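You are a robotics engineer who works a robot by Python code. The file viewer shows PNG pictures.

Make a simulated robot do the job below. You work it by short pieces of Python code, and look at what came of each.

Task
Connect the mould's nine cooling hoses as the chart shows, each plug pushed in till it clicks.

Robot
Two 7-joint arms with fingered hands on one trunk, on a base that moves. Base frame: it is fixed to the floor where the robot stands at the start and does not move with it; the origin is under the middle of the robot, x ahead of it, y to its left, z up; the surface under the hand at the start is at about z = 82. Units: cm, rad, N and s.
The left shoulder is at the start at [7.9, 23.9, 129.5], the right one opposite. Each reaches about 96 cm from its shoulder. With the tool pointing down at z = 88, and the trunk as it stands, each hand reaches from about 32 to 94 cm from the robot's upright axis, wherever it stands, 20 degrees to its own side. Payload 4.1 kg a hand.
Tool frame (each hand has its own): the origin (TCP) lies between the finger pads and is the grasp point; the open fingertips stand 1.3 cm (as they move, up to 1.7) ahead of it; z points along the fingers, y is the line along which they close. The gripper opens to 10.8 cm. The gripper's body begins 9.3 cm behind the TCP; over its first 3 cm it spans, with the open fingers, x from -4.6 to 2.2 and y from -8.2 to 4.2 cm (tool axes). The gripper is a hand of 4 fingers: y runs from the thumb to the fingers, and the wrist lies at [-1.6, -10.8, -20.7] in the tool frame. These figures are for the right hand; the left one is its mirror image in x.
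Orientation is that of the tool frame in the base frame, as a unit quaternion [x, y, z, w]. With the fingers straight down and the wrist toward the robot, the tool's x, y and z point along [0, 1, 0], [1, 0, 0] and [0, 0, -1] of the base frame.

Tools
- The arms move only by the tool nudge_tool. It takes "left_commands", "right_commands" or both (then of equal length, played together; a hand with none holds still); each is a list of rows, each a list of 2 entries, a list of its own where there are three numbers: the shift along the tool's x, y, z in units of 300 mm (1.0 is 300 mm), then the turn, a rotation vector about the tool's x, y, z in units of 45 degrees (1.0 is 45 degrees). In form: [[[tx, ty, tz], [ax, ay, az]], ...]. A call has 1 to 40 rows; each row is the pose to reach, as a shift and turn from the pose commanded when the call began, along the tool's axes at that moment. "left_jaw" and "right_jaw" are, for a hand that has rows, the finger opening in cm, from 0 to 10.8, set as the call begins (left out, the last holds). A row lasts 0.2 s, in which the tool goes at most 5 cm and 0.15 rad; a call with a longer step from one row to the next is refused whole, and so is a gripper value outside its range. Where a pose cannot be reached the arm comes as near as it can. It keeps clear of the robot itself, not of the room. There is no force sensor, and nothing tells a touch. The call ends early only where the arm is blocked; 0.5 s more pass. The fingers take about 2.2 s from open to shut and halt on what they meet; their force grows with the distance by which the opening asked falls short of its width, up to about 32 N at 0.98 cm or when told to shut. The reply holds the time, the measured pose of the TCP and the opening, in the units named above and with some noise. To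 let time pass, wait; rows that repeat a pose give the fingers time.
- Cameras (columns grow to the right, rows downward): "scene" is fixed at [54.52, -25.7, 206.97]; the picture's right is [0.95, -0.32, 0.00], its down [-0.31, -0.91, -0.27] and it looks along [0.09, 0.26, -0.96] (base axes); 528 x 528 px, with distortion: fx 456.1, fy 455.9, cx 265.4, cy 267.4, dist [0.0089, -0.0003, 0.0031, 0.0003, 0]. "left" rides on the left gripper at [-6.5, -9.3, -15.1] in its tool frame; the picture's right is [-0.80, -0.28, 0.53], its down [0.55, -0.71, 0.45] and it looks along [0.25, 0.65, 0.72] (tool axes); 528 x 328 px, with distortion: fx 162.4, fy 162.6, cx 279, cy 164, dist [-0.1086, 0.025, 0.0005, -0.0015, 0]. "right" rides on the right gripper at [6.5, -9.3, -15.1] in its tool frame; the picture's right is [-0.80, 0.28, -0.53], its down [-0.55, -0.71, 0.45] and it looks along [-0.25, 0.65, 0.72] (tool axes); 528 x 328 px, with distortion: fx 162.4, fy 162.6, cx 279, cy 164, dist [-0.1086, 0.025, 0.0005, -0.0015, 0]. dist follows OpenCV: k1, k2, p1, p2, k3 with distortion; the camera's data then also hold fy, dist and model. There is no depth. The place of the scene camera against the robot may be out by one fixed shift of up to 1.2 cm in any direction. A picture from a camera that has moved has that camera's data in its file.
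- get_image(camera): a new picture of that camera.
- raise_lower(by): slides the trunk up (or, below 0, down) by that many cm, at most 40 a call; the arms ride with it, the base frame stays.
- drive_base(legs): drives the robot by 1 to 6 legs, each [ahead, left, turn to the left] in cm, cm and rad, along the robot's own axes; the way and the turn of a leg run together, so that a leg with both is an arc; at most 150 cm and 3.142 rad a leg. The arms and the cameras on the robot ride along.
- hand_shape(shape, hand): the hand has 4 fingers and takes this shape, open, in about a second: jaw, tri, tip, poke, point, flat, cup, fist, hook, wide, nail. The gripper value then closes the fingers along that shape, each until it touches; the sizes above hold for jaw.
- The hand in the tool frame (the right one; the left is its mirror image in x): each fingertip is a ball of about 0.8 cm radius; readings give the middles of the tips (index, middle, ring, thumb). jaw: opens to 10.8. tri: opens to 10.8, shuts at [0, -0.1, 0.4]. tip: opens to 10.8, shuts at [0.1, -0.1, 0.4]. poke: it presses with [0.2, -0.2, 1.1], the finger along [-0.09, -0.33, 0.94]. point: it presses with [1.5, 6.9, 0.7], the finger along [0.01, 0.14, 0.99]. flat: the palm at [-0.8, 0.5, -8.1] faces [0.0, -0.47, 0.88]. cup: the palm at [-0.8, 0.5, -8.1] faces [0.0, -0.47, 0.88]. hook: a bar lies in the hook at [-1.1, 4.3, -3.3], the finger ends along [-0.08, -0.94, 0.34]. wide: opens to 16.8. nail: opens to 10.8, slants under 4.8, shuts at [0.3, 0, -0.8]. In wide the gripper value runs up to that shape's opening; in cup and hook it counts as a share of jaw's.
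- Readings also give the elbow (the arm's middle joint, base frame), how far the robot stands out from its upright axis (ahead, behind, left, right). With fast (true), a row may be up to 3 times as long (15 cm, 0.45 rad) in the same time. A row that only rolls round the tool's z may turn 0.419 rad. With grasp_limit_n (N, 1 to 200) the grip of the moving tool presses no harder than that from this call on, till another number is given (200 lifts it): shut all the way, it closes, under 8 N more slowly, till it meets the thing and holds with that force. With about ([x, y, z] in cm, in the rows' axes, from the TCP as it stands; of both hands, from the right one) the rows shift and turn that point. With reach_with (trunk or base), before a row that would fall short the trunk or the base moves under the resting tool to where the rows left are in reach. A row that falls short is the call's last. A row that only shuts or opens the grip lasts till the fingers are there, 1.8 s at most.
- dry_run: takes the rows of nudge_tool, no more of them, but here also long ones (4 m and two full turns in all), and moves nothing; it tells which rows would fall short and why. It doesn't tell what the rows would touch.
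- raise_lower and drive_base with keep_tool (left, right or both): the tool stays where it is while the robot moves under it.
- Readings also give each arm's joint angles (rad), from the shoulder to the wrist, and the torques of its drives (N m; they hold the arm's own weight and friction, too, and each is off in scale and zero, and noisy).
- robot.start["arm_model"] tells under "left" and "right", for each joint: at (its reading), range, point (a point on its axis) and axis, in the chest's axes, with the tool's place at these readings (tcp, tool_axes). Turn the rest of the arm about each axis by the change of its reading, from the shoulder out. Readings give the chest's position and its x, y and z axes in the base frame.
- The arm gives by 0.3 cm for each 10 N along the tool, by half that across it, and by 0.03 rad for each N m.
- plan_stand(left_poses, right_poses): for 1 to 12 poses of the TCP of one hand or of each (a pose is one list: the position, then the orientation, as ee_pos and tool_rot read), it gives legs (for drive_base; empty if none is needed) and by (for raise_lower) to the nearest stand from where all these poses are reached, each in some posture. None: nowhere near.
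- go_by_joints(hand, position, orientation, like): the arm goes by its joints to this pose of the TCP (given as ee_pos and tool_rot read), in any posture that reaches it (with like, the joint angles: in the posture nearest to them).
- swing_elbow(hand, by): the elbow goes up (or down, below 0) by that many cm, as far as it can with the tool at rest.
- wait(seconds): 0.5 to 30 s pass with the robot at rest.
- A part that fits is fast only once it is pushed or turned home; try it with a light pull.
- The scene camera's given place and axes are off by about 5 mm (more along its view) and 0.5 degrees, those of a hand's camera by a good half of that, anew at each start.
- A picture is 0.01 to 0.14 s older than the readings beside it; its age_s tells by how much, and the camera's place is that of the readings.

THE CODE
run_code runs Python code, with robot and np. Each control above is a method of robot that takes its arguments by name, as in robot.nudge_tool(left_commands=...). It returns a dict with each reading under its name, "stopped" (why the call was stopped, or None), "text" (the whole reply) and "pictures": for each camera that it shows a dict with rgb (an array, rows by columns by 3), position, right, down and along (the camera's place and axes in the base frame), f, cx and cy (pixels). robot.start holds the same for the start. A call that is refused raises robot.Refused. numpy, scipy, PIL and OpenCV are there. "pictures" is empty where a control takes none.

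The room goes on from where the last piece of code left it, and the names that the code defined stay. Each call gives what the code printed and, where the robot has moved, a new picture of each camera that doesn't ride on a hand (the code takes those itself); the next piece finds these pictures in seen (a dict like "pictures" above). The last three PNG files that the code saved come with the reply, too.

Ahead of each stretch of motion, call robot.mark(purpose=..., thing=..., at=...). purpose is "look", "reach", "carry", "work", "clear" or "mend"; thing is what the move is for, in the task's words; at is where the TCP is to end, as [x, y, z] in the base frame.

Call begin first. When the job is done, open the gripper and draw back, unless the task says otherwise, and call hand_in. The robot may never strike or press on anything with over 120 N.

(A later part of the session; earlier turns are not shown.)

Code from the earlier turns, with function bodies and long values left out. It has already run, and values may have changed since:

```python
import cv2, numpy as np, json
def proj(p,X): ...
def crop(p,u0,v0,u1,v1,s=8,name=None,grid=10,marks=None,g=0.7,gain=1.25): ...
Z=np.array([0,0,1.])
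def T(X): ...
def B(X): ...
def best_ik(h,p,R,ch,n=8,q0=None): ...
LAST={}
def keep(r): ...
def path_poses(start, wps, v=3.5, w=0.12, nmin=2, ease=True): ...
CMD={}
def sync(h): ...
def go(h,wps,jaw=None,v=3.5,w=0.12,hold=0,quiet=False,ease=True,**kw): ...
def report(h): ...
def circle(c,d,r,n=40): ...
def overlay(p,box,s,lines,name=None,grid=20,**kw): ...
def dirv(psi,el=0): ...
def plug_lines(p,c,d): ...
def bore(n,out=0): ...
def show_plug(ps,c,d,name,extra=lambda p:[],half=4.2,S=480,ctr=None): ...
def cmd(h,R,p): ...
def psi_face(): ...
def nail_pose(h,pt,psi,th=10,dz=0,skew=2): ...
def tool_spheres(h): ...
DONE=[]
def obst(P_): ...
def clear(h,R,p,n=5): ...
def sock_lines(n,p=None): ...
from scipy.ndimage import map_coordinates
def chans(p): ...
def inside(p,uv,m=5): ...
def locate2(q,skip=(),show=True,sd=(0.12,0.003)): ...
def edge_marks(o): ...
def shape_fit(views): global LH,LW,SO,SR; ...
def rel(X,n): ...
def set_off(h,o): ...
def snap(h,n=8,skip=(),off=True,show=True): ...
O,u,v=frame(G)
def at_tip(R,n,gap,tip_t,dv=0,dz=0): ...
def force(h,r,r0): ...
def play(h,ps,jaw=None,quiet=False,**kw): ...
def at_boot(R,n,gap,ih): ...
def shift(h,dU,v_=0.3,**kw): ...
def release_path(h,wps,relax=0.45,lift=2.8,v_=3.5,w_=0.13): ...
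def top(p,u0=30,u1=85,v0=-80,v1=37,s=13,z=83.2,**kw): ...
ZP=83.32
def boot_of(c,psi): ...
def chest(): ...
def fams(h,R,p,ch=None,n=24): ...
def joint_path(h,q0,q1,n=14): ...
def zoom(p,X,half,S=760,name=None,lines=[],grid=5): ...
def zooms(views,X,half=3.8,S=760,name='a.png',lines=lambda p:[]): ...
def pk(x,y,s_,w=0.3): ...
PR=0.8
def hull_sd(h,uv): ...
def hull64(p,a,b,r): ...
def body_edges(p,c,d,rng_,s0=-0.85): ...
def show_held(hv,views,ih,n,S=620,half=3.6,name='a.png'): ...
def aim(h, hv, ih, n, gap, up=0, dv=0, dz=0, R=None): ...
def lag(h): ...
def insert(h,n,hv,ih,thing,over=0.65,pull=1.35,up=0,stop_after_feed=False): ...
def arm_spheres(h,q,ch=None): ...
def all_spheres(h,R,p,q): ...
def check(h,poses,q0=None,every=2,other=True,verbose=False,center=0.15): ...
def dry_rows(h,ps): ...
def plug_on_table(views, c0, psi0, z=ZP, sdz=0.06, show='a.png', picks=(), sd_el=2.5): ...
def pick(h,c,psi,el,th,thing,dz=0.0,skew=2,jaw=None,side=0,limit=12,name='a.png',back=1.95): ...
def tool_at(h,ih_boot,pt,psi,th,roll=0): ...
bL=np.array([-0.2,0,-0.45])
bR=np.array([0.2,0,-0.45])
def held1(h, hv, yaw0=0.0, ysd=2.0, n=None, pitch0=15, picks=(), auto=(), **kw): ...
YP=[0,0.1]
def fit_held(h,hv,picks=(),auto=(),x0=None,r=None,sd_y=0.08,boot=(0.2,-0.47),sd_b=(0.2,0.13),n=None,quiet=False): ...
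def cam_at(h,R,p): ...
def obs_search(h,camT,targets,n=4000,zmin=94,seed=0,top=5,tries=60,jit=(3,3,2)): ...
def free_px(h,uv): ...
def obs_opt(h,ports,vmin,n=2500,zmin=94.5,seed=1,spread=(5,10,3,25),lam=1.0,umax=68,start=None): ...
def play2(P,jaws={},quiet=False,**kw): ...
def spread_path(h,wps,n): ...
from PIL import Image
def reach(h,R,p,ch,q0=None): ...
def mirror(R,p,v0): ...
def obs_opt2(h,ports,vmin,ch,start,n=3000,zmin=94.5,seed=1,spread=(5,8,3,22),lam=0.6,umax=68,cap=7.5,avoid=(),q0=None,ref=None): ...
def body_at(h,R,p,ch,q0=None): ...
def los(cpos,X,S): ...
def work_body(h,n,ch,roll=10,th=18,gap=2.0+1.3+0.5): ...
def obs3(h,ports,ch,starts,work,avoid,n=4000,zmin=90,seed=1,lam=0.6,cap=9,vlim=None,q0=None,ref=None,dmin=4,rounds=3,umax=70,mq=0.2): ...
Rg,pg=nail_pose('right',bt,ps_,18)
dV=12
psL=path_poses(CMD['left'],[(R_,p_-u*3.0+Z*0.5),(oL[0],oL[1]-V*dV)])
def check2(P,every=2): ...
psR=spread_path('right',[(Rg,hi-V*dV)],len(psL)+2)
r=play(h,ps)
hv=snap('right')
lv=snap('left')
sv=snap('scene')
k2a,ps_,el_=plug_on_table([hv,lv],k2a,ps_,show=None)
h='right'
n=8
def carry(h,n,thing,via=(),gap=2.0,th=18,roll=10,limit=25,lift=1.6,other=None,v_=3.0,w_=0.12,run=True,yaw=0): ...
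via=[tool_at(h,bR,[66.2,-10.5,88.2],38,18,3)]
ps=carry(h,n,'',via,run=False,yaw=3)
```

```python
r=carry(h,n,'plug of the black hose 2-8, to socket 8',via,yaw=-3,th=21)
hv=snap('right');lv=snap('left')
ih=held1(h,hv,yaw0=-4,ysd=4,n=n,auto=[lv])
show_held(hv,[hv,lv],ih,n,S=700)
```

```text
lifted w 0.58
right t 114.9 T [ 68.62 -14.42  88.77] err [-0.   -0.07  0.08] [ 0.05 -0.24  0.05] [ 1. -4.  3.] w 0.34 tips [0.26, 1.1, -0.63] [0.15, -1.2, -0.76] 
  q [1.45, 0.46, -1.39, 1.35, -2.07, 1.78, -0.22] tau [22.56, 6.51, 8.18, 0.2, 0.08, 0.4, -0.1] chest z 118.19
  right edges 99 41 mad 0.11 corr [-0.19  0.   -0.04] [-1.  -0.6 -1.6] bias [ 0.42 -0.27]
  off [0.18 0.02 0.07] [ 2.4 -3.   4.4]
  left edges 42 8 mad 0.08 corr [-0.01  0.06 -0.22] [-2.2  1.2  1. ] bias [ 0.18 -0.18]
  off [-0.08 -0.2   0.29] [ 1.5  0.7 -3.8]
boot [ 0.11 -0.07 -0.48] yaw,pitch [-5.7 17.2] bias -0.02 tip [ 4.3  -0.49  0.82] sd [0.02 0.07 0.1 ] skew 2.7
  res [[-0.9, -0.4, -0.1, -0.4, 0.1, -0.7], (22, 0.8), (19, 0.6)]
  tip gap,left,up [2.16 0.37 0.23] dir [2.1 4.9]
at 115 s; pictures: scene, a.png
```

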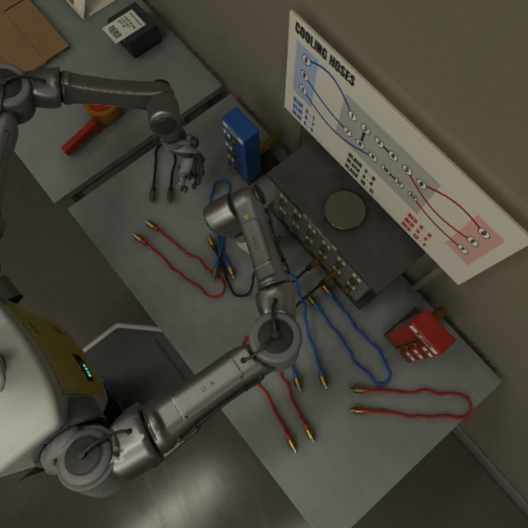

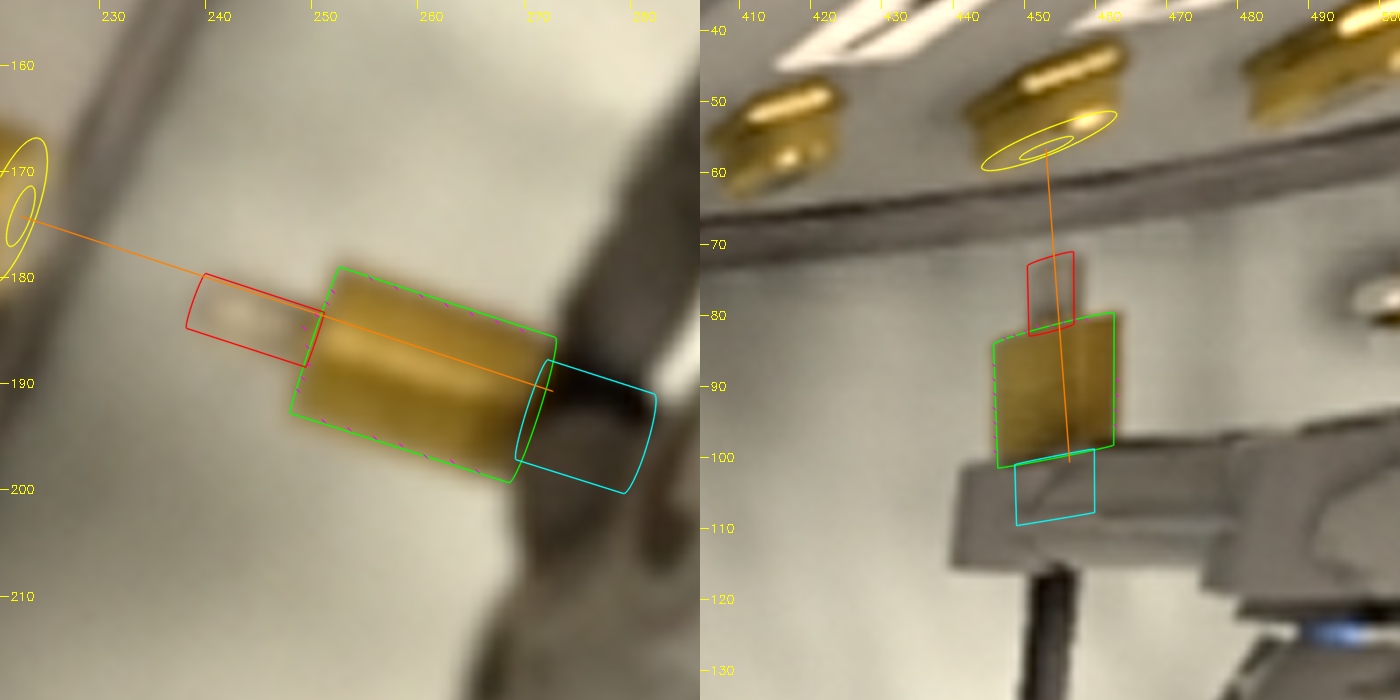

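```python
def approach(h,n,hv,ih,gap=0.5,up=0,dv=0,dz=0,thing=None):
    Rn,p0=aim(h,hv,ih,n,gap,up=up,dv=dv,dz=dz);print('clear at seat',clear(h,Rn,p0+u*(gap+1.3+0.3),3))
    if thing: robot.mark(purpose='carry',thing=thing,at=p0.round(1).tolist())
    Rt,t=hv['tool'];g0=rel(t+Rt@(ih[0]+ih[1]*2.5),n)[0]
    W=[cmd(h,Rn,p0-u*min(0.6,(g0-gap)*0.4)),cmd(h,Rn,p0)]
    return go(h,W,v=0.55,w=0.05,ease=False,quiet=True)
def look2(h,n,yaw0=None,S=700,half=3.2,**kw):
    oh='left' if h=='right' else 'right';hv=snap(h,n=10);ov=snap(oh,n=10)
    x0=fit_held.x.copy();YP[:]=[x0[3],np.radians(3)]
    ih=fit_held(h,hv,auto=[hv,ov],x0=x0,n=n,**kw)
    Rt,t=hv['tool'];c,d=t+Rt@ih[0],Rt@ih[1]
    def ex(p):
        L=sock_lines(n)
        for q_,E in fit_held.AE:
            if q_ is p: L+=[(np.array([e-0.15,e+0.15]),(255,0,255)) for e in E]
        return L
    show_plug([hv,ov],c,d,'a.png',extra=ex,S=S,ctr=c+d*2.0,half=half)
    return hv,ov,ih
r=approach(h,n,hv,ih)
hv,ov,ih=look2(h,n)
```

```text
clear at seat [(1.67, 'cam', 'top'), (2.17, 'thumbIP', 's7'), (2.3, 'bracket', 'top')]
  right edges 53 38 mad 0.14 corr [-0.03  0.05 -0.12] [-1.6 -1.3  0.4] bias [ 0.4  -0.46]
  off [0.2  0.02 0.13] [-0.7  4.  -2.3]
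  left edges 41 8 mad 0.09 corr [-0.03  0.08 -0.2 ] [-0.9  1.8  1.5] bias [ 0.18 -0.06]
  off [-0.08 -0.17  0.25] [ 0.6 -0.4 -4.3]
boot [ 0.14 -0.07 -0.47] yaw,pitch [-5.9 15.2] bias -0.02 tip [ 4.36 -0.5   0.68] sd [0.02 0.06 0.05] skew 4.2
  res [[-0.8, -0.3, -0.0, -0.1, 0.0, -0.7], (22, 1.0), (19, 0.9)]
  tip gap,left,up [ 0.45 -0.04  0.18] dir [-0.5  1.7]
at 116 s; pictures: scene, a.png
```

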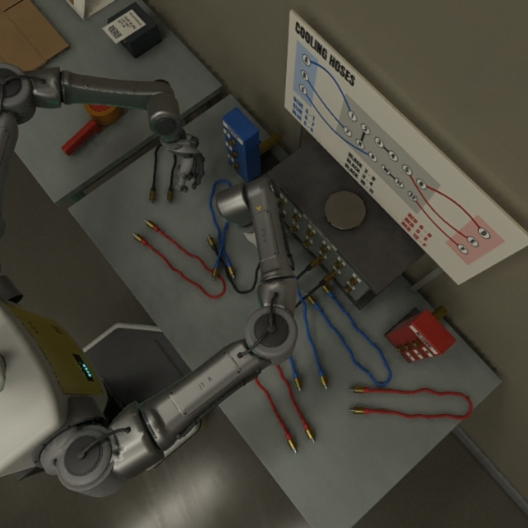

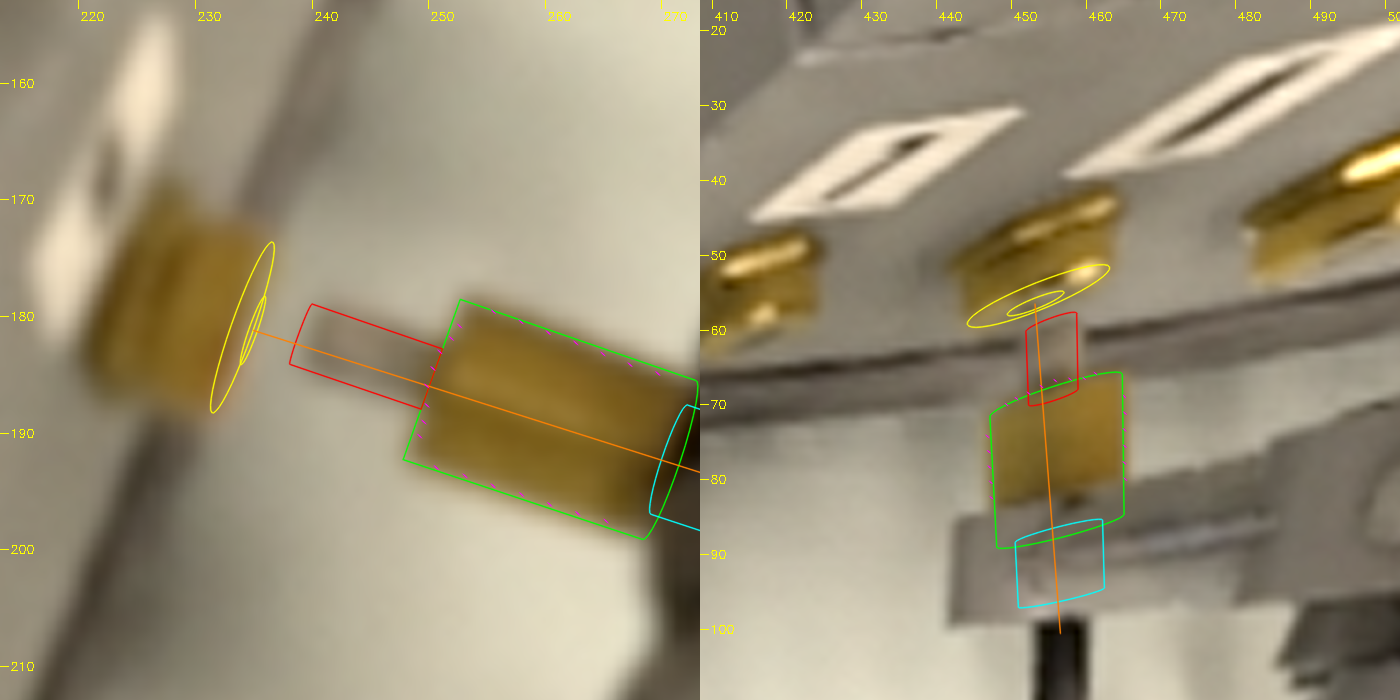

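```python
def cross_prof(p,c0,d,stations,r,ch='s',span=1.55):
    # mean profile across a cylinder, in units of its radius; returns the two edges (cm) and the across direction
    w=np.cross(d,c0-p['position']);w/=np.linalg.norm(w);xs=np.linspace(-span*r,span*r,121);P_=[]
    for s_ in stations:
        uv=proj(p,c0+d*s_+np.outer(xs,w));P_.append(map_coordinates(chans(p)[ch],[uv[:,1],uv[:,0]],order=3,prefilter=False))
    pr=np.mean(P_,0);ed=[]
    for sg in (-1,1):
        m=(xs*sg>0.45*r);x_=xs[m]*sg;y_=pr[m];o_=np.argsort(x_);x_,y_=x_[o_],y_[o_]
        g=-np.gradient(y_,x_);k=int(np.argmax(g));ok=g>0.5*g[k];a=k
        while a>0 and ok[a-1]:a-=1
        b=k
        while b<len(g)-1 and ok[b+1]:b+=1
        ww=g[a:b+1]-0.5*g[k];ed.append((sg*float((x_[a:b+1]*ww).sum()/ww.sum()),float(y_[max(a-3,0)]-y_[min(b+3,len(g)-1)])))
    return ed,w,xs,pr
def direct(views,n,c,d,ch='s',st_s=(0.2,0.3,0.4,0.5),plot=None):
    A=[];b=[];bs=[]
    for p in views:
        es,w,xs,p1=cross_prof(p,bore(n),u,st_s,0.85,ch);ep,w2,xs2,p2=cross_prof(p,c,d,np.linspace(0.2,0.95,6),PR,ch)
        ms,mp=(es[0][0]+es[1][0])/2,(ep[0][0]+ep[1][0])/2
        off=(c+d*2.5-bore(n));off=off-u*(off@u)
        print('  ',p['cam'],'across',T(w).round(2),'socket mid',round(ms,2),'dia',round(es[1][0]-es[0][0],2),'step',np.round([es[0][1],es[1][1]]),'| plug mid',round(mp,2),'dia',round(ep[1][0]-ep[0][0],2),'step',np.round([ep[0][1],ep[1][1]]))
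        A.append([w@v,w[2]]);b.append(off@w+mp-ms);bs.append(ms)
    s=np.linalg.lstsq(np.array(A),np.array(b),rcond=None)[0];s2=np.linalg.lstsq(np.array(A),np.array(bs),rcond=None)[0]
    print('   direct: tip left,up',s.round(2),' socket is off the model by',s2.round(2));return s
Rt,t=hv['tool'];c,d=t+Rt@ih[0],Rt@ih[1]
for ch in 'syb'[:2]: direct([hv,ov],n,c,d,ch)
```

```text
right across [-0.    0.94 -0.35] socket mid 0.0 dia 1.74 step [17. 16.] | plug mid -0.01 dia 1.55 step [18. 18.]
   left across [-0.    0.62 -0.78] socket mid -0.01 dia 1.76 step [17. 15.] | plug mid 0.01 dia 1.66 step [20. 17.]
   direct: tip left,up [-0.08  0.13]  socket is off the model by [0.01 0.02]
   right across [-0.    0.94 -0.35] socket mid 0.01 dia 1.76 step [15. 14.] | plug mid -0.0 dia 1.62 step [15. 15.]
   left across [-0.    0.62 -0.78] socket mid 0.0 dia 1.75 step [20. 14.] | plug mid 0.02 dia 1.7 step [19. 16.]
   direct: tip left,up [-0.07  0.15]  socket is off the model by [0.01 0.  ]
at 116 s; pictures: none, as the robot has not moved
```

```python
def measure(h,n,hv,ov,ih):
    Rt,t=hv['tool'];c,d=t+Rt@ih[0],Rt@ih[1];s=direct([hv,ov],n,c,d,'s');m=rel(c+d*2.5,n)
    return np.r_[m[0],0.65*s+0.35*m[1:]]
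def nudge(h,e,gap=0.25):
    R_,p_=CMD[h];return go(h,[(R_,p_+u*max(e[0]-gap,0)-v*e[1]-Z*e[2])],v=0.4,ease=False,quiet=True)
e=measure(h,n,hv,ov,ih);print(e.round(2))
r=nudge(h,e)
hv,ov,ih=look2(h,n);e=measure(h,n,hv,ov,ih);print(e.round(2))
```

```text
right across [-0.    0.94 -0.35] socket mid 0.0 dia 1.74 step [17. 16.] | plug mid -0.01 dia 1.55 step [18. 18.]
   left across [-0.    0.62 -0.78] socket mid -0.01 dia 1.76 step [17. 15.] | plug mid 0.01 dia 1.66 step [20. 17.]
   direct: tip left,up [-0.08  0.13]  socket is off the model by [0.01 0.02]
[ 0.45 -0.06  0.15]
  right edges 42 45 mad 0.12 corr [-0.17  0.   -0.12] [-4.9  6.8 -6.2] bias [ 0.48 -0.52]
  off [ 0.04 -0.01  0.17] [ 0.5  9.9 -0.6]
  left edges 41 7 mad 0.08 corr [-0.03  0.07 -0.2 ] [-0.8  1.6  1.3] bias [ 0.17 -0.  ]
  off [-0.08 -0.17  0.25] [ 0.7 -0.5 -4. ]
boot [ 0.11 -0.05 -0.41] yaw,pitch [-5.5 15. ] bias 0.03 tip [ 4.34 -0.45  0.73] sd [0.02 0.05 0.05] skew 4.2
  res [[-0.6, -0.5, 0.5, 0.1, 0.0, -0.5], (22, 1.0), (17, 1.1)]
  tip gap,left,up [ 0.42 -0.04 -0.01] dir [-0.8  1.4]
   right across [-0.    0.94 -0.35] socket mid 0.03 dia 1.72 step [16. 16.] | plug mid -0.01 dia 1.56 step [17. 18.]
   left across [-0.    0.62 -0.78] socket mid 0.0 dia 1.76 step [17. 16.] | plug mid 0.01 dia 1.67 step [19. 17.]
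   direct: tip left,up [-0.1  -0.07]  socket is off the model by [0.04 0.03]
[ 0.42 -0.08 -0.05]
at 117 s; pictures: scene, a.png
```

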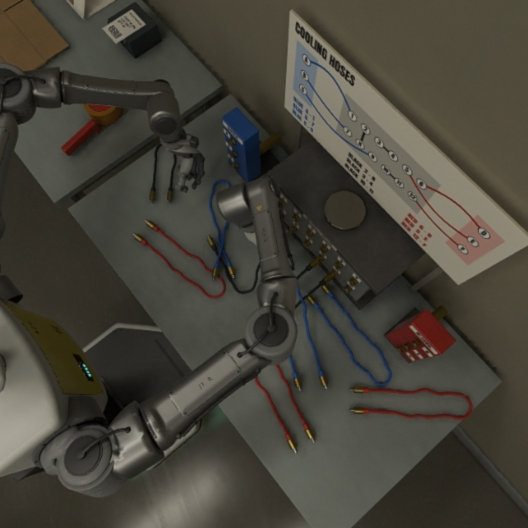

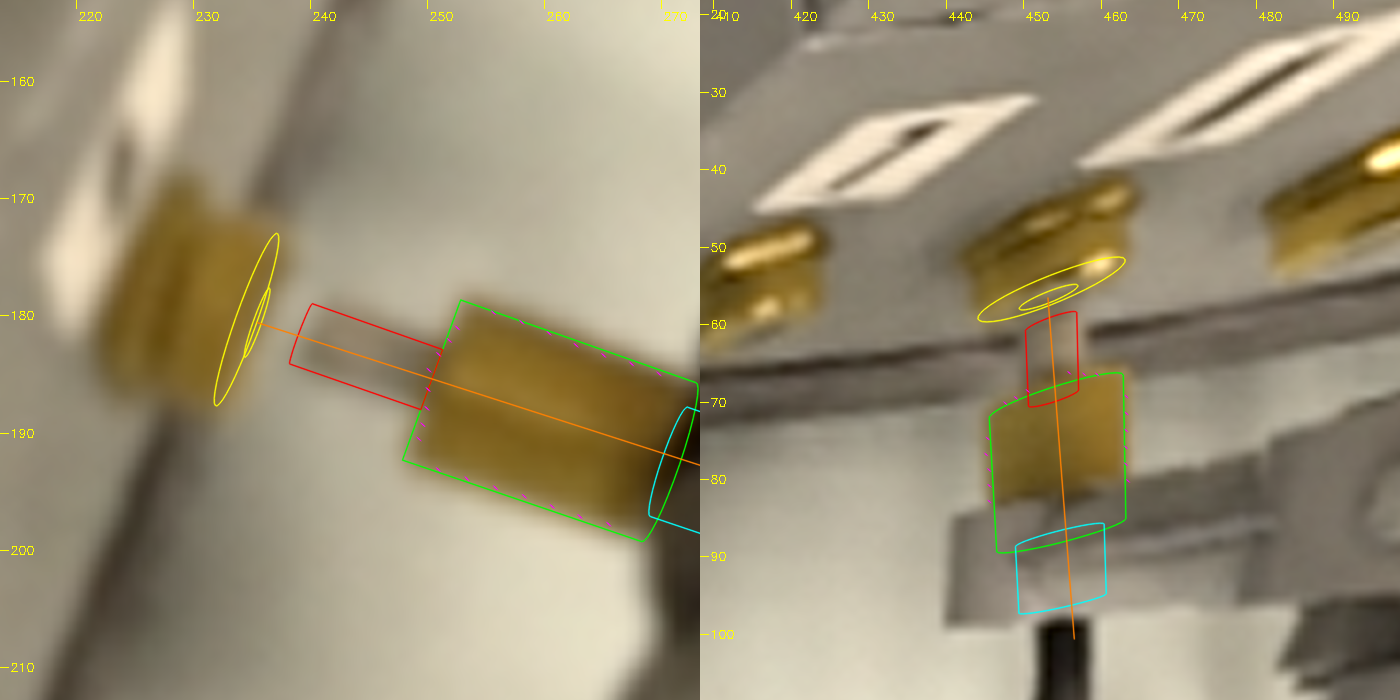

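```python
FS={}
def feed(h,n,e,thing,depth=0.45):
    R_,p_=CMD[h];p0=p_-v*e[1]-Z*e[2];FS.update(r0=dict(LAST),l0=lag(h),mouth=p0+u*e[0],R=R_)
    robot.mark(purpose='work',thing=thing,at=(FS['mouth']+u*1.3).round(1).tolist())
    r=go(h,[(R_,p0+u*max(e[0]-0.15,0.05)),(R_,FS['mouth']+u*depth)],v=0.33,ease=False,quiet=True)
    F=force(h,r,FS['r0']);print('feed F',F,'lag',(lag(h)-FS['l0']).round(2),'w',r[h+'_gripper_width']);return F
def press(h,n,over=0.75,pull=1.45,corr_=np.zeros(3)):
    R_=FS['R'];pb=FS['mouth']+u*1.3+corr_;r0,l0=FS['r0'],FS['l0']
    r=go(h,[(R_,pb),(R_,pb+u*over)],v=0.35,ease=False,quiet=True)
    F=force(h,r,r0);lg=lag(h)-l0;print('press F',F,'lag',lg.round(2),'short of seat',round(-lg[0]-over,2),'w',r[h+'_gripper_width'])
    FS['seat']=snap('left' if h=='right' else 'right',n=5,off=False,show=False)
    if -lg[0]-over>0.3 or F[0]<12: print('HALT after press');return False
    return tug(h,n,pull,lg)
def tug(h,n,pull=1.45,lg=None):
    r0,l0=FS['r0'],FS['l0'];lg=lag(h)-l0 if lg is None else lg
    r=shift(h,-pull,0.45,quiet=True);F=force(h,r,r0);lg2=lag(h)-l0
    print('pull F',F,'lag',lg2.round(2),'gave',round(pull-(lg2[0]-lg[0]),2),'w',r[h+'_gripper_width'])
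    ok=F[0]<-8
    if ok and n not in DONE: DONE.append(n)
    print('LATCHED' if ok else 'NOT SURE');return ok
F=feed(h,n,e*[0.85,0.8,0.6],'plug of the black hose 2-8, into socket 8')
hv,ov,ih=look2(h,n)
```

```text
feed F [ 3.1 -1.2  0.7] lag [-0.12  0.02  0.  ] w 0.34
  right edges 30 39 mad 0.12 corr [ 0.01  0.1  -0.04] [-1.4  3.  -1.4] bias [ 0.41 -0.49]
  off [-0.07  0.02  0.14] [-0.3  6.  -0.6]
  left edges 42 7 mad 0.09 corr [-0.03  0.06 -0.19] [-0.9  1.5  1.5] bias [ 0.18 -0.07]
  off [-0.1  -0.16  0.26] [ 0.7 -0.7 -4.2]
boot [ 0.15 -0.06 -0.43] yaw,pitch [-5.3 14.8] bias -0.11 tip [ 4.39 -0.45  0.69] sd [0.02 0.05 0.06] skew 4.2
  res [[-0.7, -0.3, 0.3, 0.1, 0.0, -1.0], (22, 0.9), (19, 1.4)]
  tip gap,left,up [-0.31  0.04  0.06] dir [-1.   1.8]
at 118 s; pictures: scene, a.png
```

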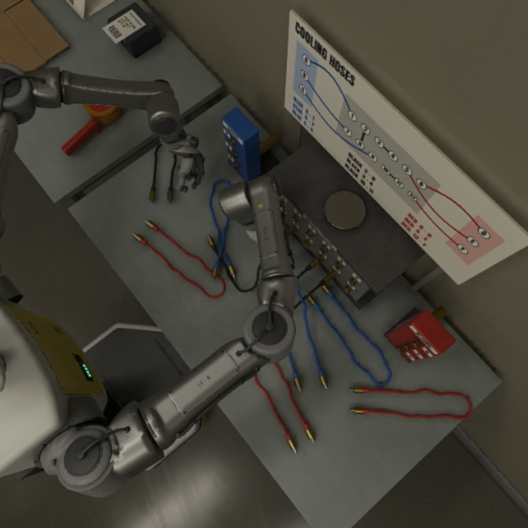

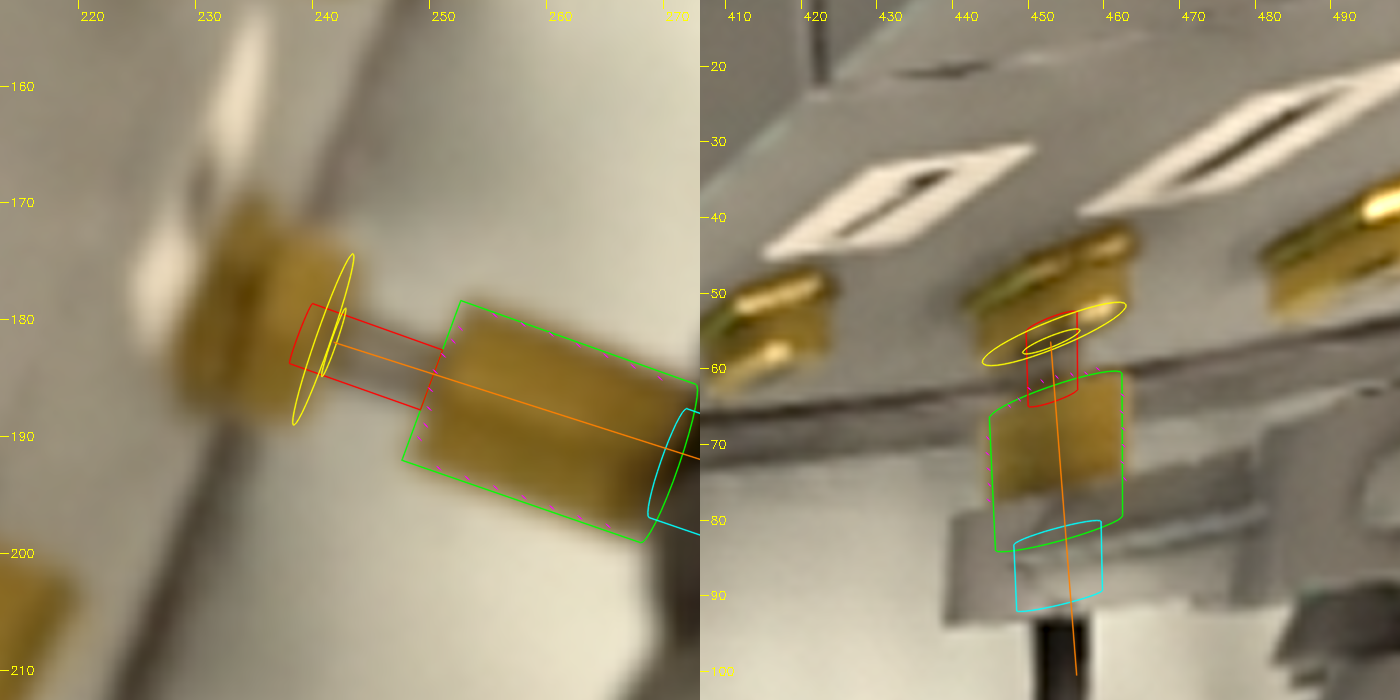

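```python
ok=press(h,n,over=0.8)
hv=snap(h,off=False,show=False);ov=snap('left',off=False,show=False)
def seatpic(views,n,S=460,half=3.2):
    show_plug(views,bore(n,1.2),u,'a.png',extra=lambda p:sock_lines(n),S=S,ctr=bore(n,0.8),half=half)
seatpic([FS['seat'],ov,hv],n)
```

```text
press F [26.9  0.4 -1.6] lag [-0.92  0.08  0.06] short of seat 0.12 w 0.45
pull F [-11.5  -0.4   0.2] lag [ 0.56 -0.06 -0.05] gave -0.03 w 0.34
LATCHED
at 120 s; pictures: scene, a.png
```

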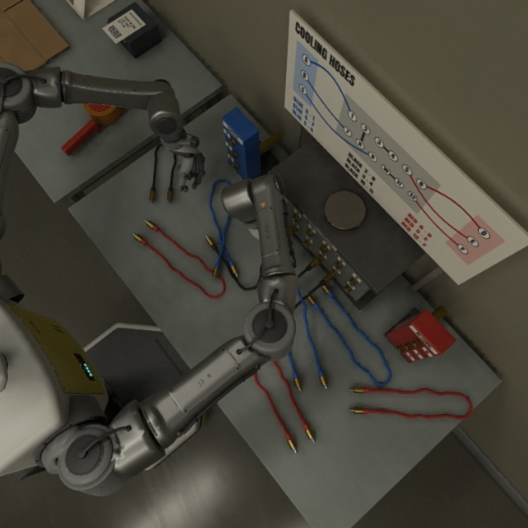

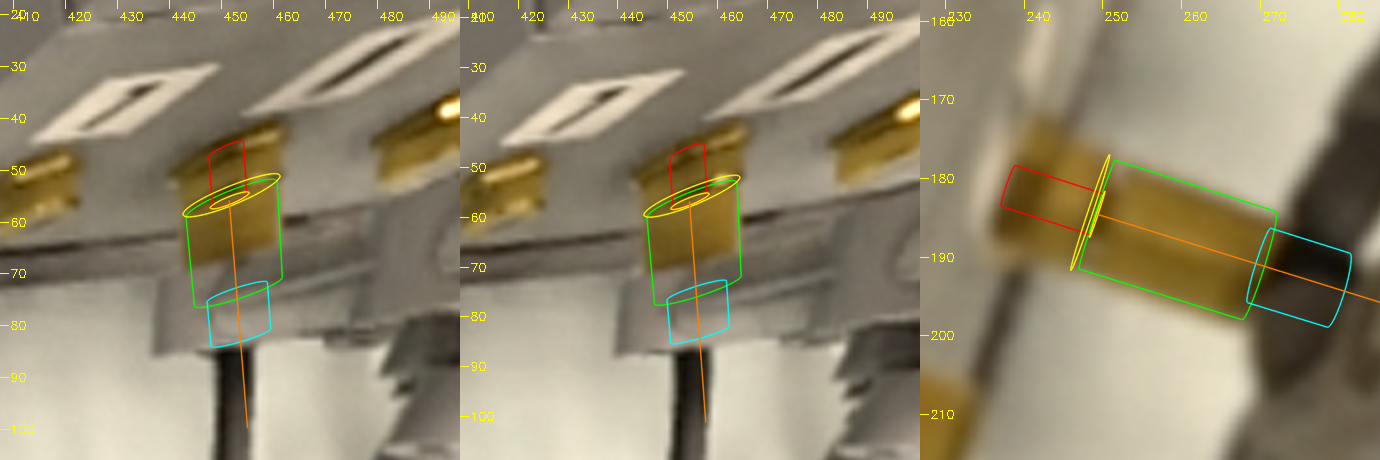

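```python
def tops(views,u0,u1,v0,v1,s=16,name='t.png',z=83.2,gain=1.7):
    ims=[]
    for p in views:
        top(p,u0,u1,v0,v1,s=s,name='tmp.png',gain=gain,z=z);ims.append(np.asarray(Image.open('tmp.png').convert('RGB')))
    import os;os.remove('tmp.png')
    Image.fromarray(np.hstack(ims)).save(name)
sv=snap('scene')
tops([ov,hv,sv],42,78,-24,14,s=14)
```

```text
at 120 s; pictures: t.png
```

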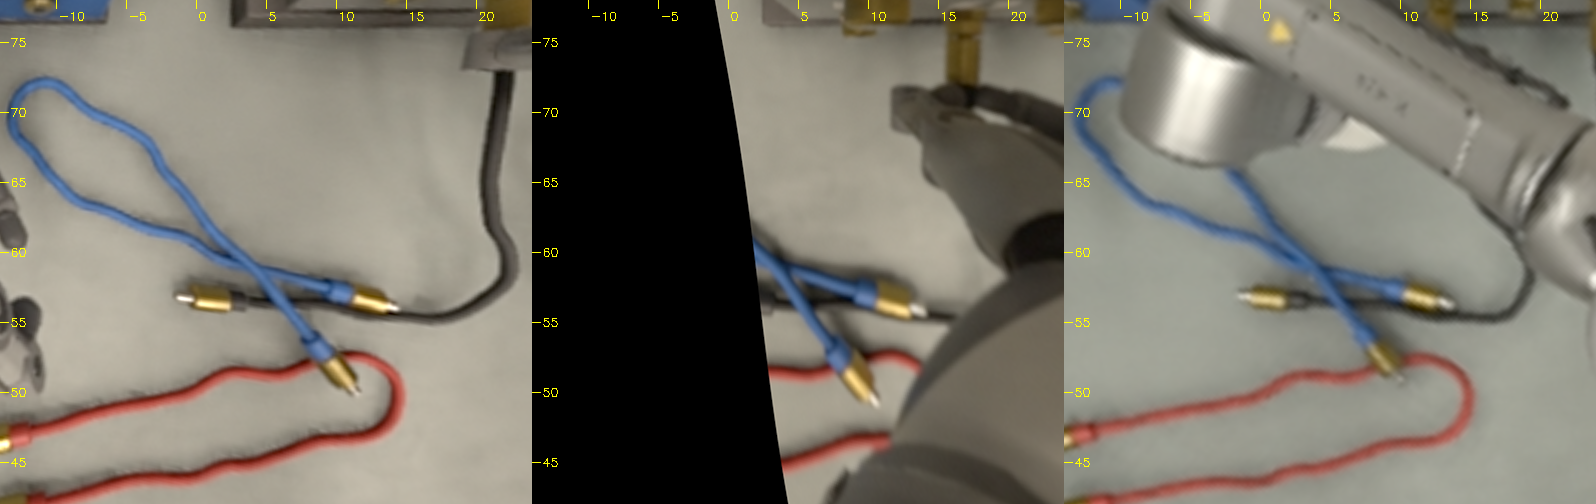

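```python
b1a,b1a_ps,b1a_el=plug_on_table([ov,hv,sv],B([51.6,-8.8,83.9]),-147,z=83.9,sdz=0.4,sd_el=6,show='a.png')
b1b,b1b_ps,b1b_el=plug_on_table([ov,hv,sv],B([56.7,-11.5,ZP]),-105,sdz=0.2,show='b.png')
def grasp_test(h,c,psi,el=0,ths=(14,20),dz=0,ch=None,q0=None):
    ch=ch or chest();bt=c-dirv(psi,el)*1.95
    for th_ in ths:
        Rg,pg=nail_pose(h,bt,psi,th_,dz=dz);o=[(m,q) for m,q in best_ik(h,pg,Rg,ch,n=16) if q[5]>0]
        if not o: print(h,th_,'no P');continue
        m,q=o[0];S=[(n_,pg+Rg@c_,r_) for n_,c_,r_ in tool_spheres(h)]+arm_spheres(h,q,ch);W={}
        for nm,c_,r_ in S:
            D=obst(c_);D.pop('table');k=min(D,key=D.get);W[nm,k]=min(W.get((nm,k),99),round(float(D[k]-r_),1))
        print(h,th_,'margin',round(float(m),2),q.round(1),sorted((a,k) for k,a in W.items())[:3])
for hh in ('right','left'):
    grasp_test(hh,b1a,b1a_ps,dz=0.6);grasp_test(hh,b1b,b1b_ps)
```

```text
plug [ 5.2480e+01 -8.8800e+00  8.4270e+01 -1.4076e+02  3.9000e-01 -7.0000e-02] [26, 24, 36]
plug [  56.78  -11.38   83.41 -103.     -0.28    0.55] [23, 30, 36]
right 14 margin 0.8 [ 1.4  0.5 -1.7  1.2 -0.8  1.2  1.7] [(2.2, ('w6', 's3')), (3.2, ('w6', 's2')), (5.7, ('wrist', 'top'))]
right 20 margin 0.67 [ 1.4  0.4 -1.7  1.1 -0.8  1.3  1.7] [(0.6, ('w6', 's2')), (4.2, ('wrist', 'top')), (4.5, ('fore', 's3'))]
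right 14 margin 0.38 [ 1.5  0.2 -1.9  0.8 -0.8  1.6  1. ] [(-0.8, ('w6', 's2')), (-0.0, ('w6', 's1')), (1.4, ('w6', 'top'))]
right 20 margin 0.24 [ 1.4  0.2 -1.8  0.7 -0.9  1.8  1.1] [(-2.3, ('w6', 's1')), (1.0, ('w6', 'top')), (1.6, ('wrist', 'top'))]
left 14 margin 0.39 [ 1.8  0.7 -2.2  1.8 -2.1  0.1 -1.9] [(13.7, ('ring', 'p8')), (14.0, ('mcp', 'p8')), (14.2, ('pip', 'p8'))]
left 20 margin 0.05 [ 0.9  0.9 -1.1  1.7 -1.7  0.8 -3. ] [(11.0, ('w6', 'sA')), (13.6, ('mcp', 'p8')), (13.7, ('ring', 'p8'))]
left 14 margin 0.37 [ 0.9  0.7 -1.   1.9 -2.5  1.2 -2. ] [(10.4, ('pip', 'p8')), (10.6, ('mcp', 'p8')), (11.6, ('mid', 'p8'))]
left 20 margin 0.41 [ 0.8  0.7 -0.9  1.9 -2.4  1.1 -2. ] [(10.5, ('pip', 'p8')), (10.8, ('mcp', 'p8')), (11.7, ('mid', 'p8'))]
at 120 s; pictures: a.png, b.png
```

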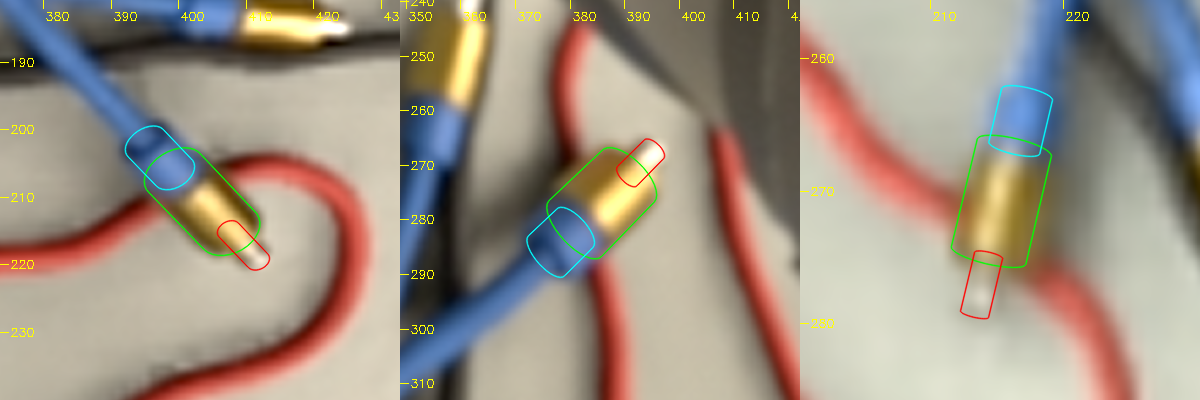

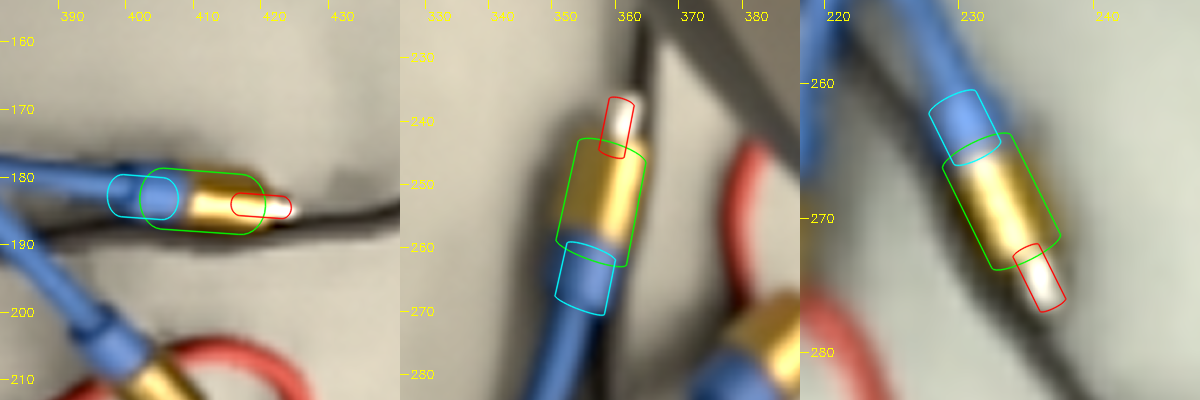

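```python
h='right'
Rg,pg=nail_pose(h,boot_of(b1a,b1a_ps),b1a_ps,15,dz=0.8)
pre=cmd(h,Rg,pg-Rg[:,2]*4)
W=[tool_at(h,bR,[65,-14,95.5],-25,15,6),tool_at(h,bR,[57,-10.5,94],-95,15,0),pre]
ps=release_path(h,W,relax=0.55)
q=check(h,ps,every=1);dry_rows(h,ps)
```

```text
rows 25 margin 0.08 ik err 0.0 q end [1.45, 0.48, -1.69, 1.16, -0.73, 1.26, 1.68]
   [(0.1, ('w6', 'top'), 20), (1.5, ('dip', 'p8'), 2), (1.6, ('cam', 'top'), 0), (2.2, ('thumbIP', 'p8'), 2), (2.3, ('mid', 'p8'), 0), (2.5, ('bracket', 'top'), 2), (2.8, ('thenar', 's1'), 0)]
  dry: every row is in reach
at 120 s; pictures: scene
```

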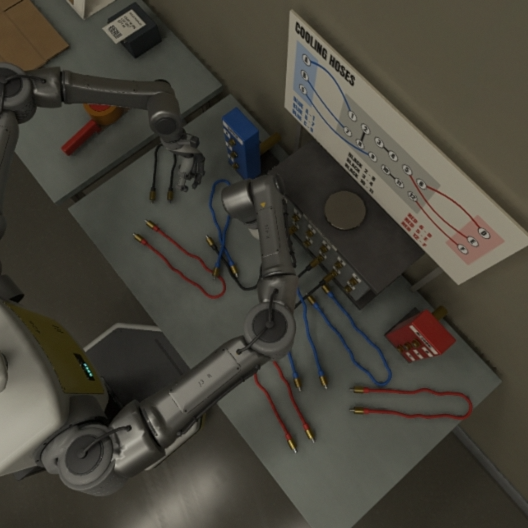

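```python
W=[tool_at(h,bR,[63,-14.5,95.5],-25,10,4),tool_at(h,bR,[54,-11,95],-95,6,0),tool_at(h,bR,[53.8,-7.8,91.5],-132,12,0),pre]
ps=release_path(h,W,relax=0.55)
q=check(h,ps,every=1);dry_rows(h,ps)
check(h,path_poses(pre,[cmd(h,Rg,pg)]),q0=q)
```

```text
rows 25 margin 0.08 ik err 0.0 q end [1.47, 0.48, -1.72, 1.17, -0.69, 1.25, 1.67]
   [(1.5, ('dip', 'p8'), 2), (1.6, ('cam', 'top'), 0), (1.7, ('w6', 'top'), 24), (2.2, ('thumbIP', 'p8'), 2), (2.3, ('mid', 'p8'), 0), (2.5, ('bracket', 'top'), 2), (2.8, ('thenar', 's1'), 0)]
  dry: every row is in reach
rows 2 margin 0.78 ik err 0.0 q end [1.41, 0.47, -1.73, 1.16, -0.73, 1.21, 1.64]
   [(1.5, ('thumbIP', 'table'), 1), (2.0, ('dip', 'table'), 1), (2.0, ('mid', 'table'), 1), (2.0, ('ring', 'table'), 1), (2.1, ('w6', 's3'), 1), (2.2, ('w6', 's2'), 0), (3.3, ('w6', 'top'), 0)]
at 120 s; pictures: scene
```

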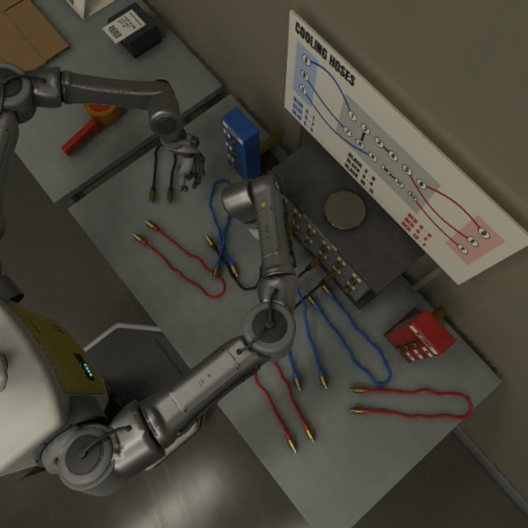

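```python
Rg,pg=nail_pose(h,boot_of(b1a,b1a_ps),b1a_ps,13,dz=0.8);pre=cmd(h,Rg,pg-Rg[:,2]*4);W[-1]=pre
ps=release_path(h,W,relax=0.55)
robot.mark(purpose='clear',thing='plug in socket 8',at=ps[5][1].round(1).tolist())
def leave(h,ps,thing_from,thing_to,other=None,k=6,jaw=2.6,ojaw=None):
    # let go, draw back and go on to the next plug in one stretch
    robot.mark(purpose='reach',thing=thing_to,at=ps[-1][1].round(1).tolist())
    if other is None: return play(h,ps,jaw=jaw)
    oh='left' if h=='right' else 'right';return play2({h:ps,oh:other},jaws={h:jaw})
r=play(h,ps[:6],jaw=2.6,quiet=True)
robot.mark(purpose='reach',thing='first plug of the blue hose C-9',at=pg.round(1).tolist())
r=play(h,ps[6:])
hv=snap('right');lv=snap('left');sv=snap('scene')
b1a,b1a_ps,b1a_el=plug_on_table([hv,lv],b1a,b1a_ps,z=84.2,sdz=0.4,sd_el=6,show='a.png')
Image.fromarray(np.hstack([crop(hv,0,0,528,328,s=1.5,gain=1.6,g=0.8),crop(lv,0,0,528,328,s=1.5,gain=1.6,g=0.8)])).save('b.png')
Rg,pg=nail_pose(h,boot_of(b1a,b1a_ps),b1a_ps,14,dz=0.8);check(h,path_poses(CMD[h],[cmd(h,Rg,pg)]),every=1)
```

```text
right t 126.3 T [54.69 -7.19 87.54] err [ 0.04 -0.1   0.08] [ 0.04 -0.03  0.15] [ 0. -0. -1.] w 2.67 tips [0.18, 2.12, -0.72] [0.03, -2.27, -0.89] 
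  q [1.49, 0.51, -1.76, 1.24, -0.67, 1.18, 1.65] tau [22.66, 6.49, 8.41, -1.33, 1.03, 0.17, -0.14] chest z 118.13
  right no edges
  off [ 0.04 -0.09  0.09] [ 0.4 -0.2 -1.1]
  left edges 42 9 mad 0.08 corr [-0.01 -0.06 -0.2 ] [-0.6  0.7  0.2] bias [ 0.17 -0.14]
  off [-0.11 -0.12  0.23] [ 0.7 -0.8 -3.8]
plug [ 5.1990e+01 -9.1000e+00  8.3680e+01 -1.3672e+02  1.5800e+00 -4.0000e-02] [32, 0]
rows 2 margin 0.79 ik err 0.0 q end [1.44, 0.46, -1.78, 1.18, -0.7, 1.22, 1.58]
   [(1.6, ('thumbIP', 'table'), 1), (2.0, ('dip', 'table'), 1), (2.1, ('mid', 'table'), 1), (2.1, ('ring', 'table'), 1), (2.4, ('w6', 's2'), 1), (3.8, ('w6', 'top'), 0), (3.9, ('pip', 'table'), 1)]
at 126 s; pictures: scene, a.png, b.png
```

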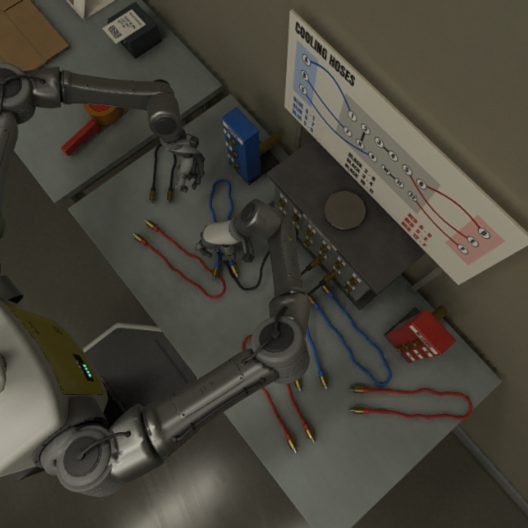

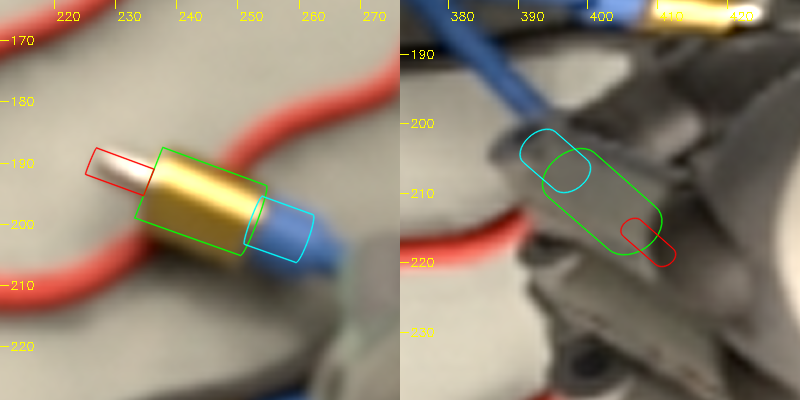

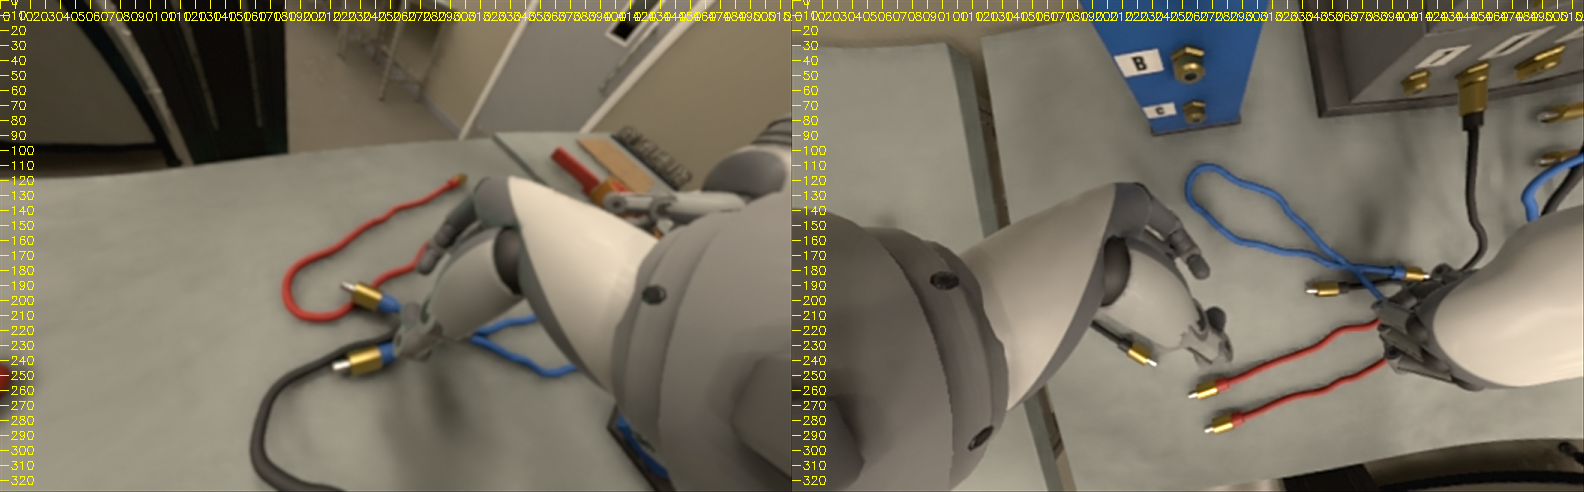

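```python
b1a,b1a_ps,b1a_el=plug_on_table([hv,ov],B([52.48,-8.88,84.27]),-140.8,z=84.2,sdz=0.4,sd_el=6,show='a.png')
Rg,pg=nail_pose(h,boot_of(b1a,b1a_ps),b1a_ps,14,dz=0.8)
tp=[pg+Rg@np.array(LAST['right_fingertips'][i]) for i in (0,3)];print([T(x).round(1) for x in tp])
Image.fromarray(overlay(ov,(365,165,435,235),9,plug_lines(ov,b1a,dirv(b1a_ps,b1a_el))+[(circle(x*[1,1,0]+Z*83.2,Z,0.75),(255,0,255)) for x in tp],gain=1.6,g=0.8)).save('b.png')
```

```text
plug [ 5.2320e+01 -9.1000e+00  8.4060e+01 -1.4258e+02 -5.9200e+00 -3.0000e-02] [23, 28]
[array([52.5, -6.2, 84.4]), array([55.2, -9.7, 84.5])]
at 126 s; pictures: a.png, b.png
```

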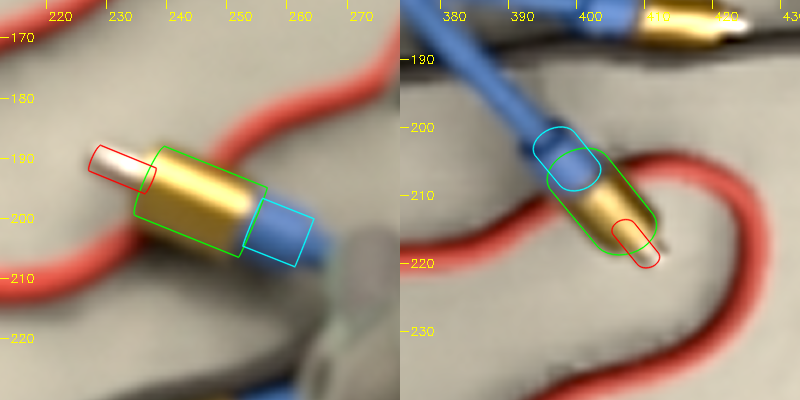

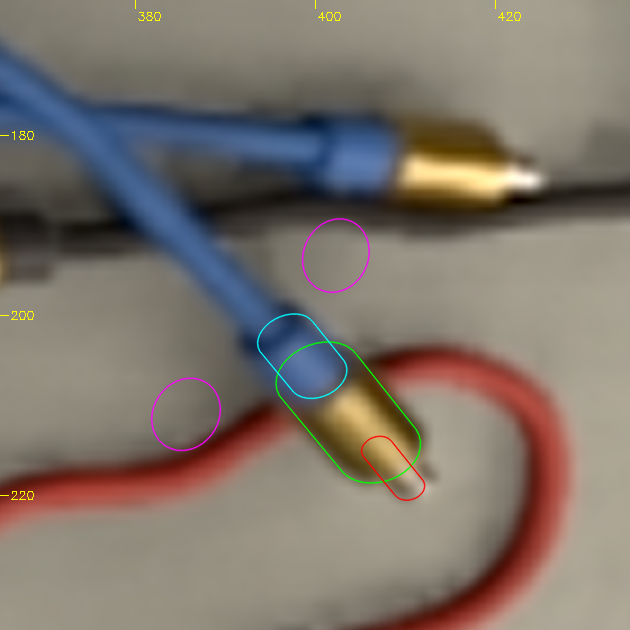

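```python
b=pick('right',b1a,-140.5,-3,15,'first plug of the blue hose C-9',dz=0.45,back=1.97)
```

```text
down F [-0.4  0.5 -0.5] [0.18, 2.12, -0.72] [0.03, -2.27, -0.89]
true-aim [ 0.18 -0.04 -0.13]
shut w 0.78 [0.35, 1.07, -0.82] [0.17, -1.18, -0.94]
at 129 s; pictures: scene, a.png
```

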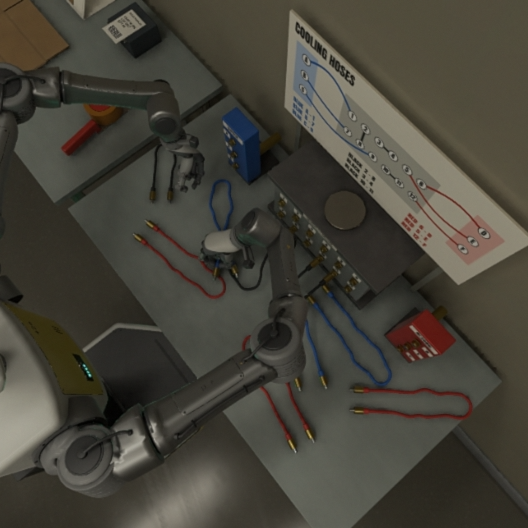

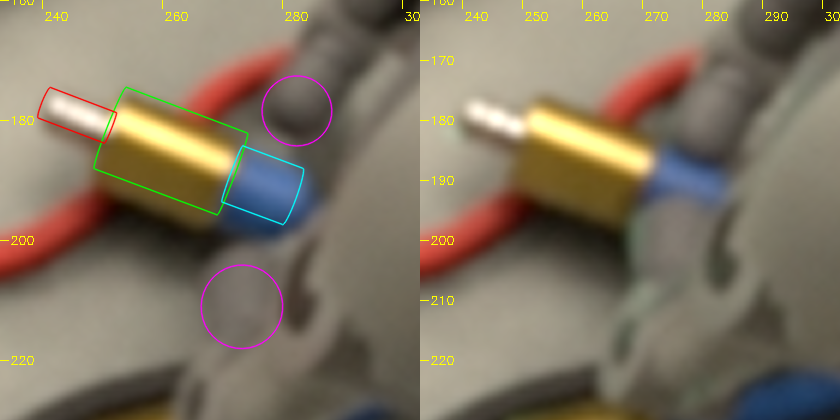

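```python
n=9
via=[tool_at(h,bR,[53.3,-9,90.5],-132,12,0),tool_at(h,bR,[53.5,-13.5,94.5],-92,6,0),tool_at(h,bR,[61.5,-18.5,93.8],-28,12,5)]
ps=carry(h,n,'',via,run=False,yaw=-5,th=18)
```

```text
rows 23 margin 0.28 ik err 0.0 q end [1.76, 0.52, -1.94, 1.35, -1.61, 1.39, -0.2]
   [(2.3, ('thumbIP', 'p8'), 22), (2.7, ('w6', 'top'), 2), (2.9, ('w6', 's2'), 0), (3.0, ('dip', 'p10'), 22), (3.3, ('pip', 'p10'), 22), (3.8, ('thumbIP', 'table'), 0), (3.9, ('mid', 'p10'), 22)]
  dry: every row is in reach
at 129 s; pictures: scene
```

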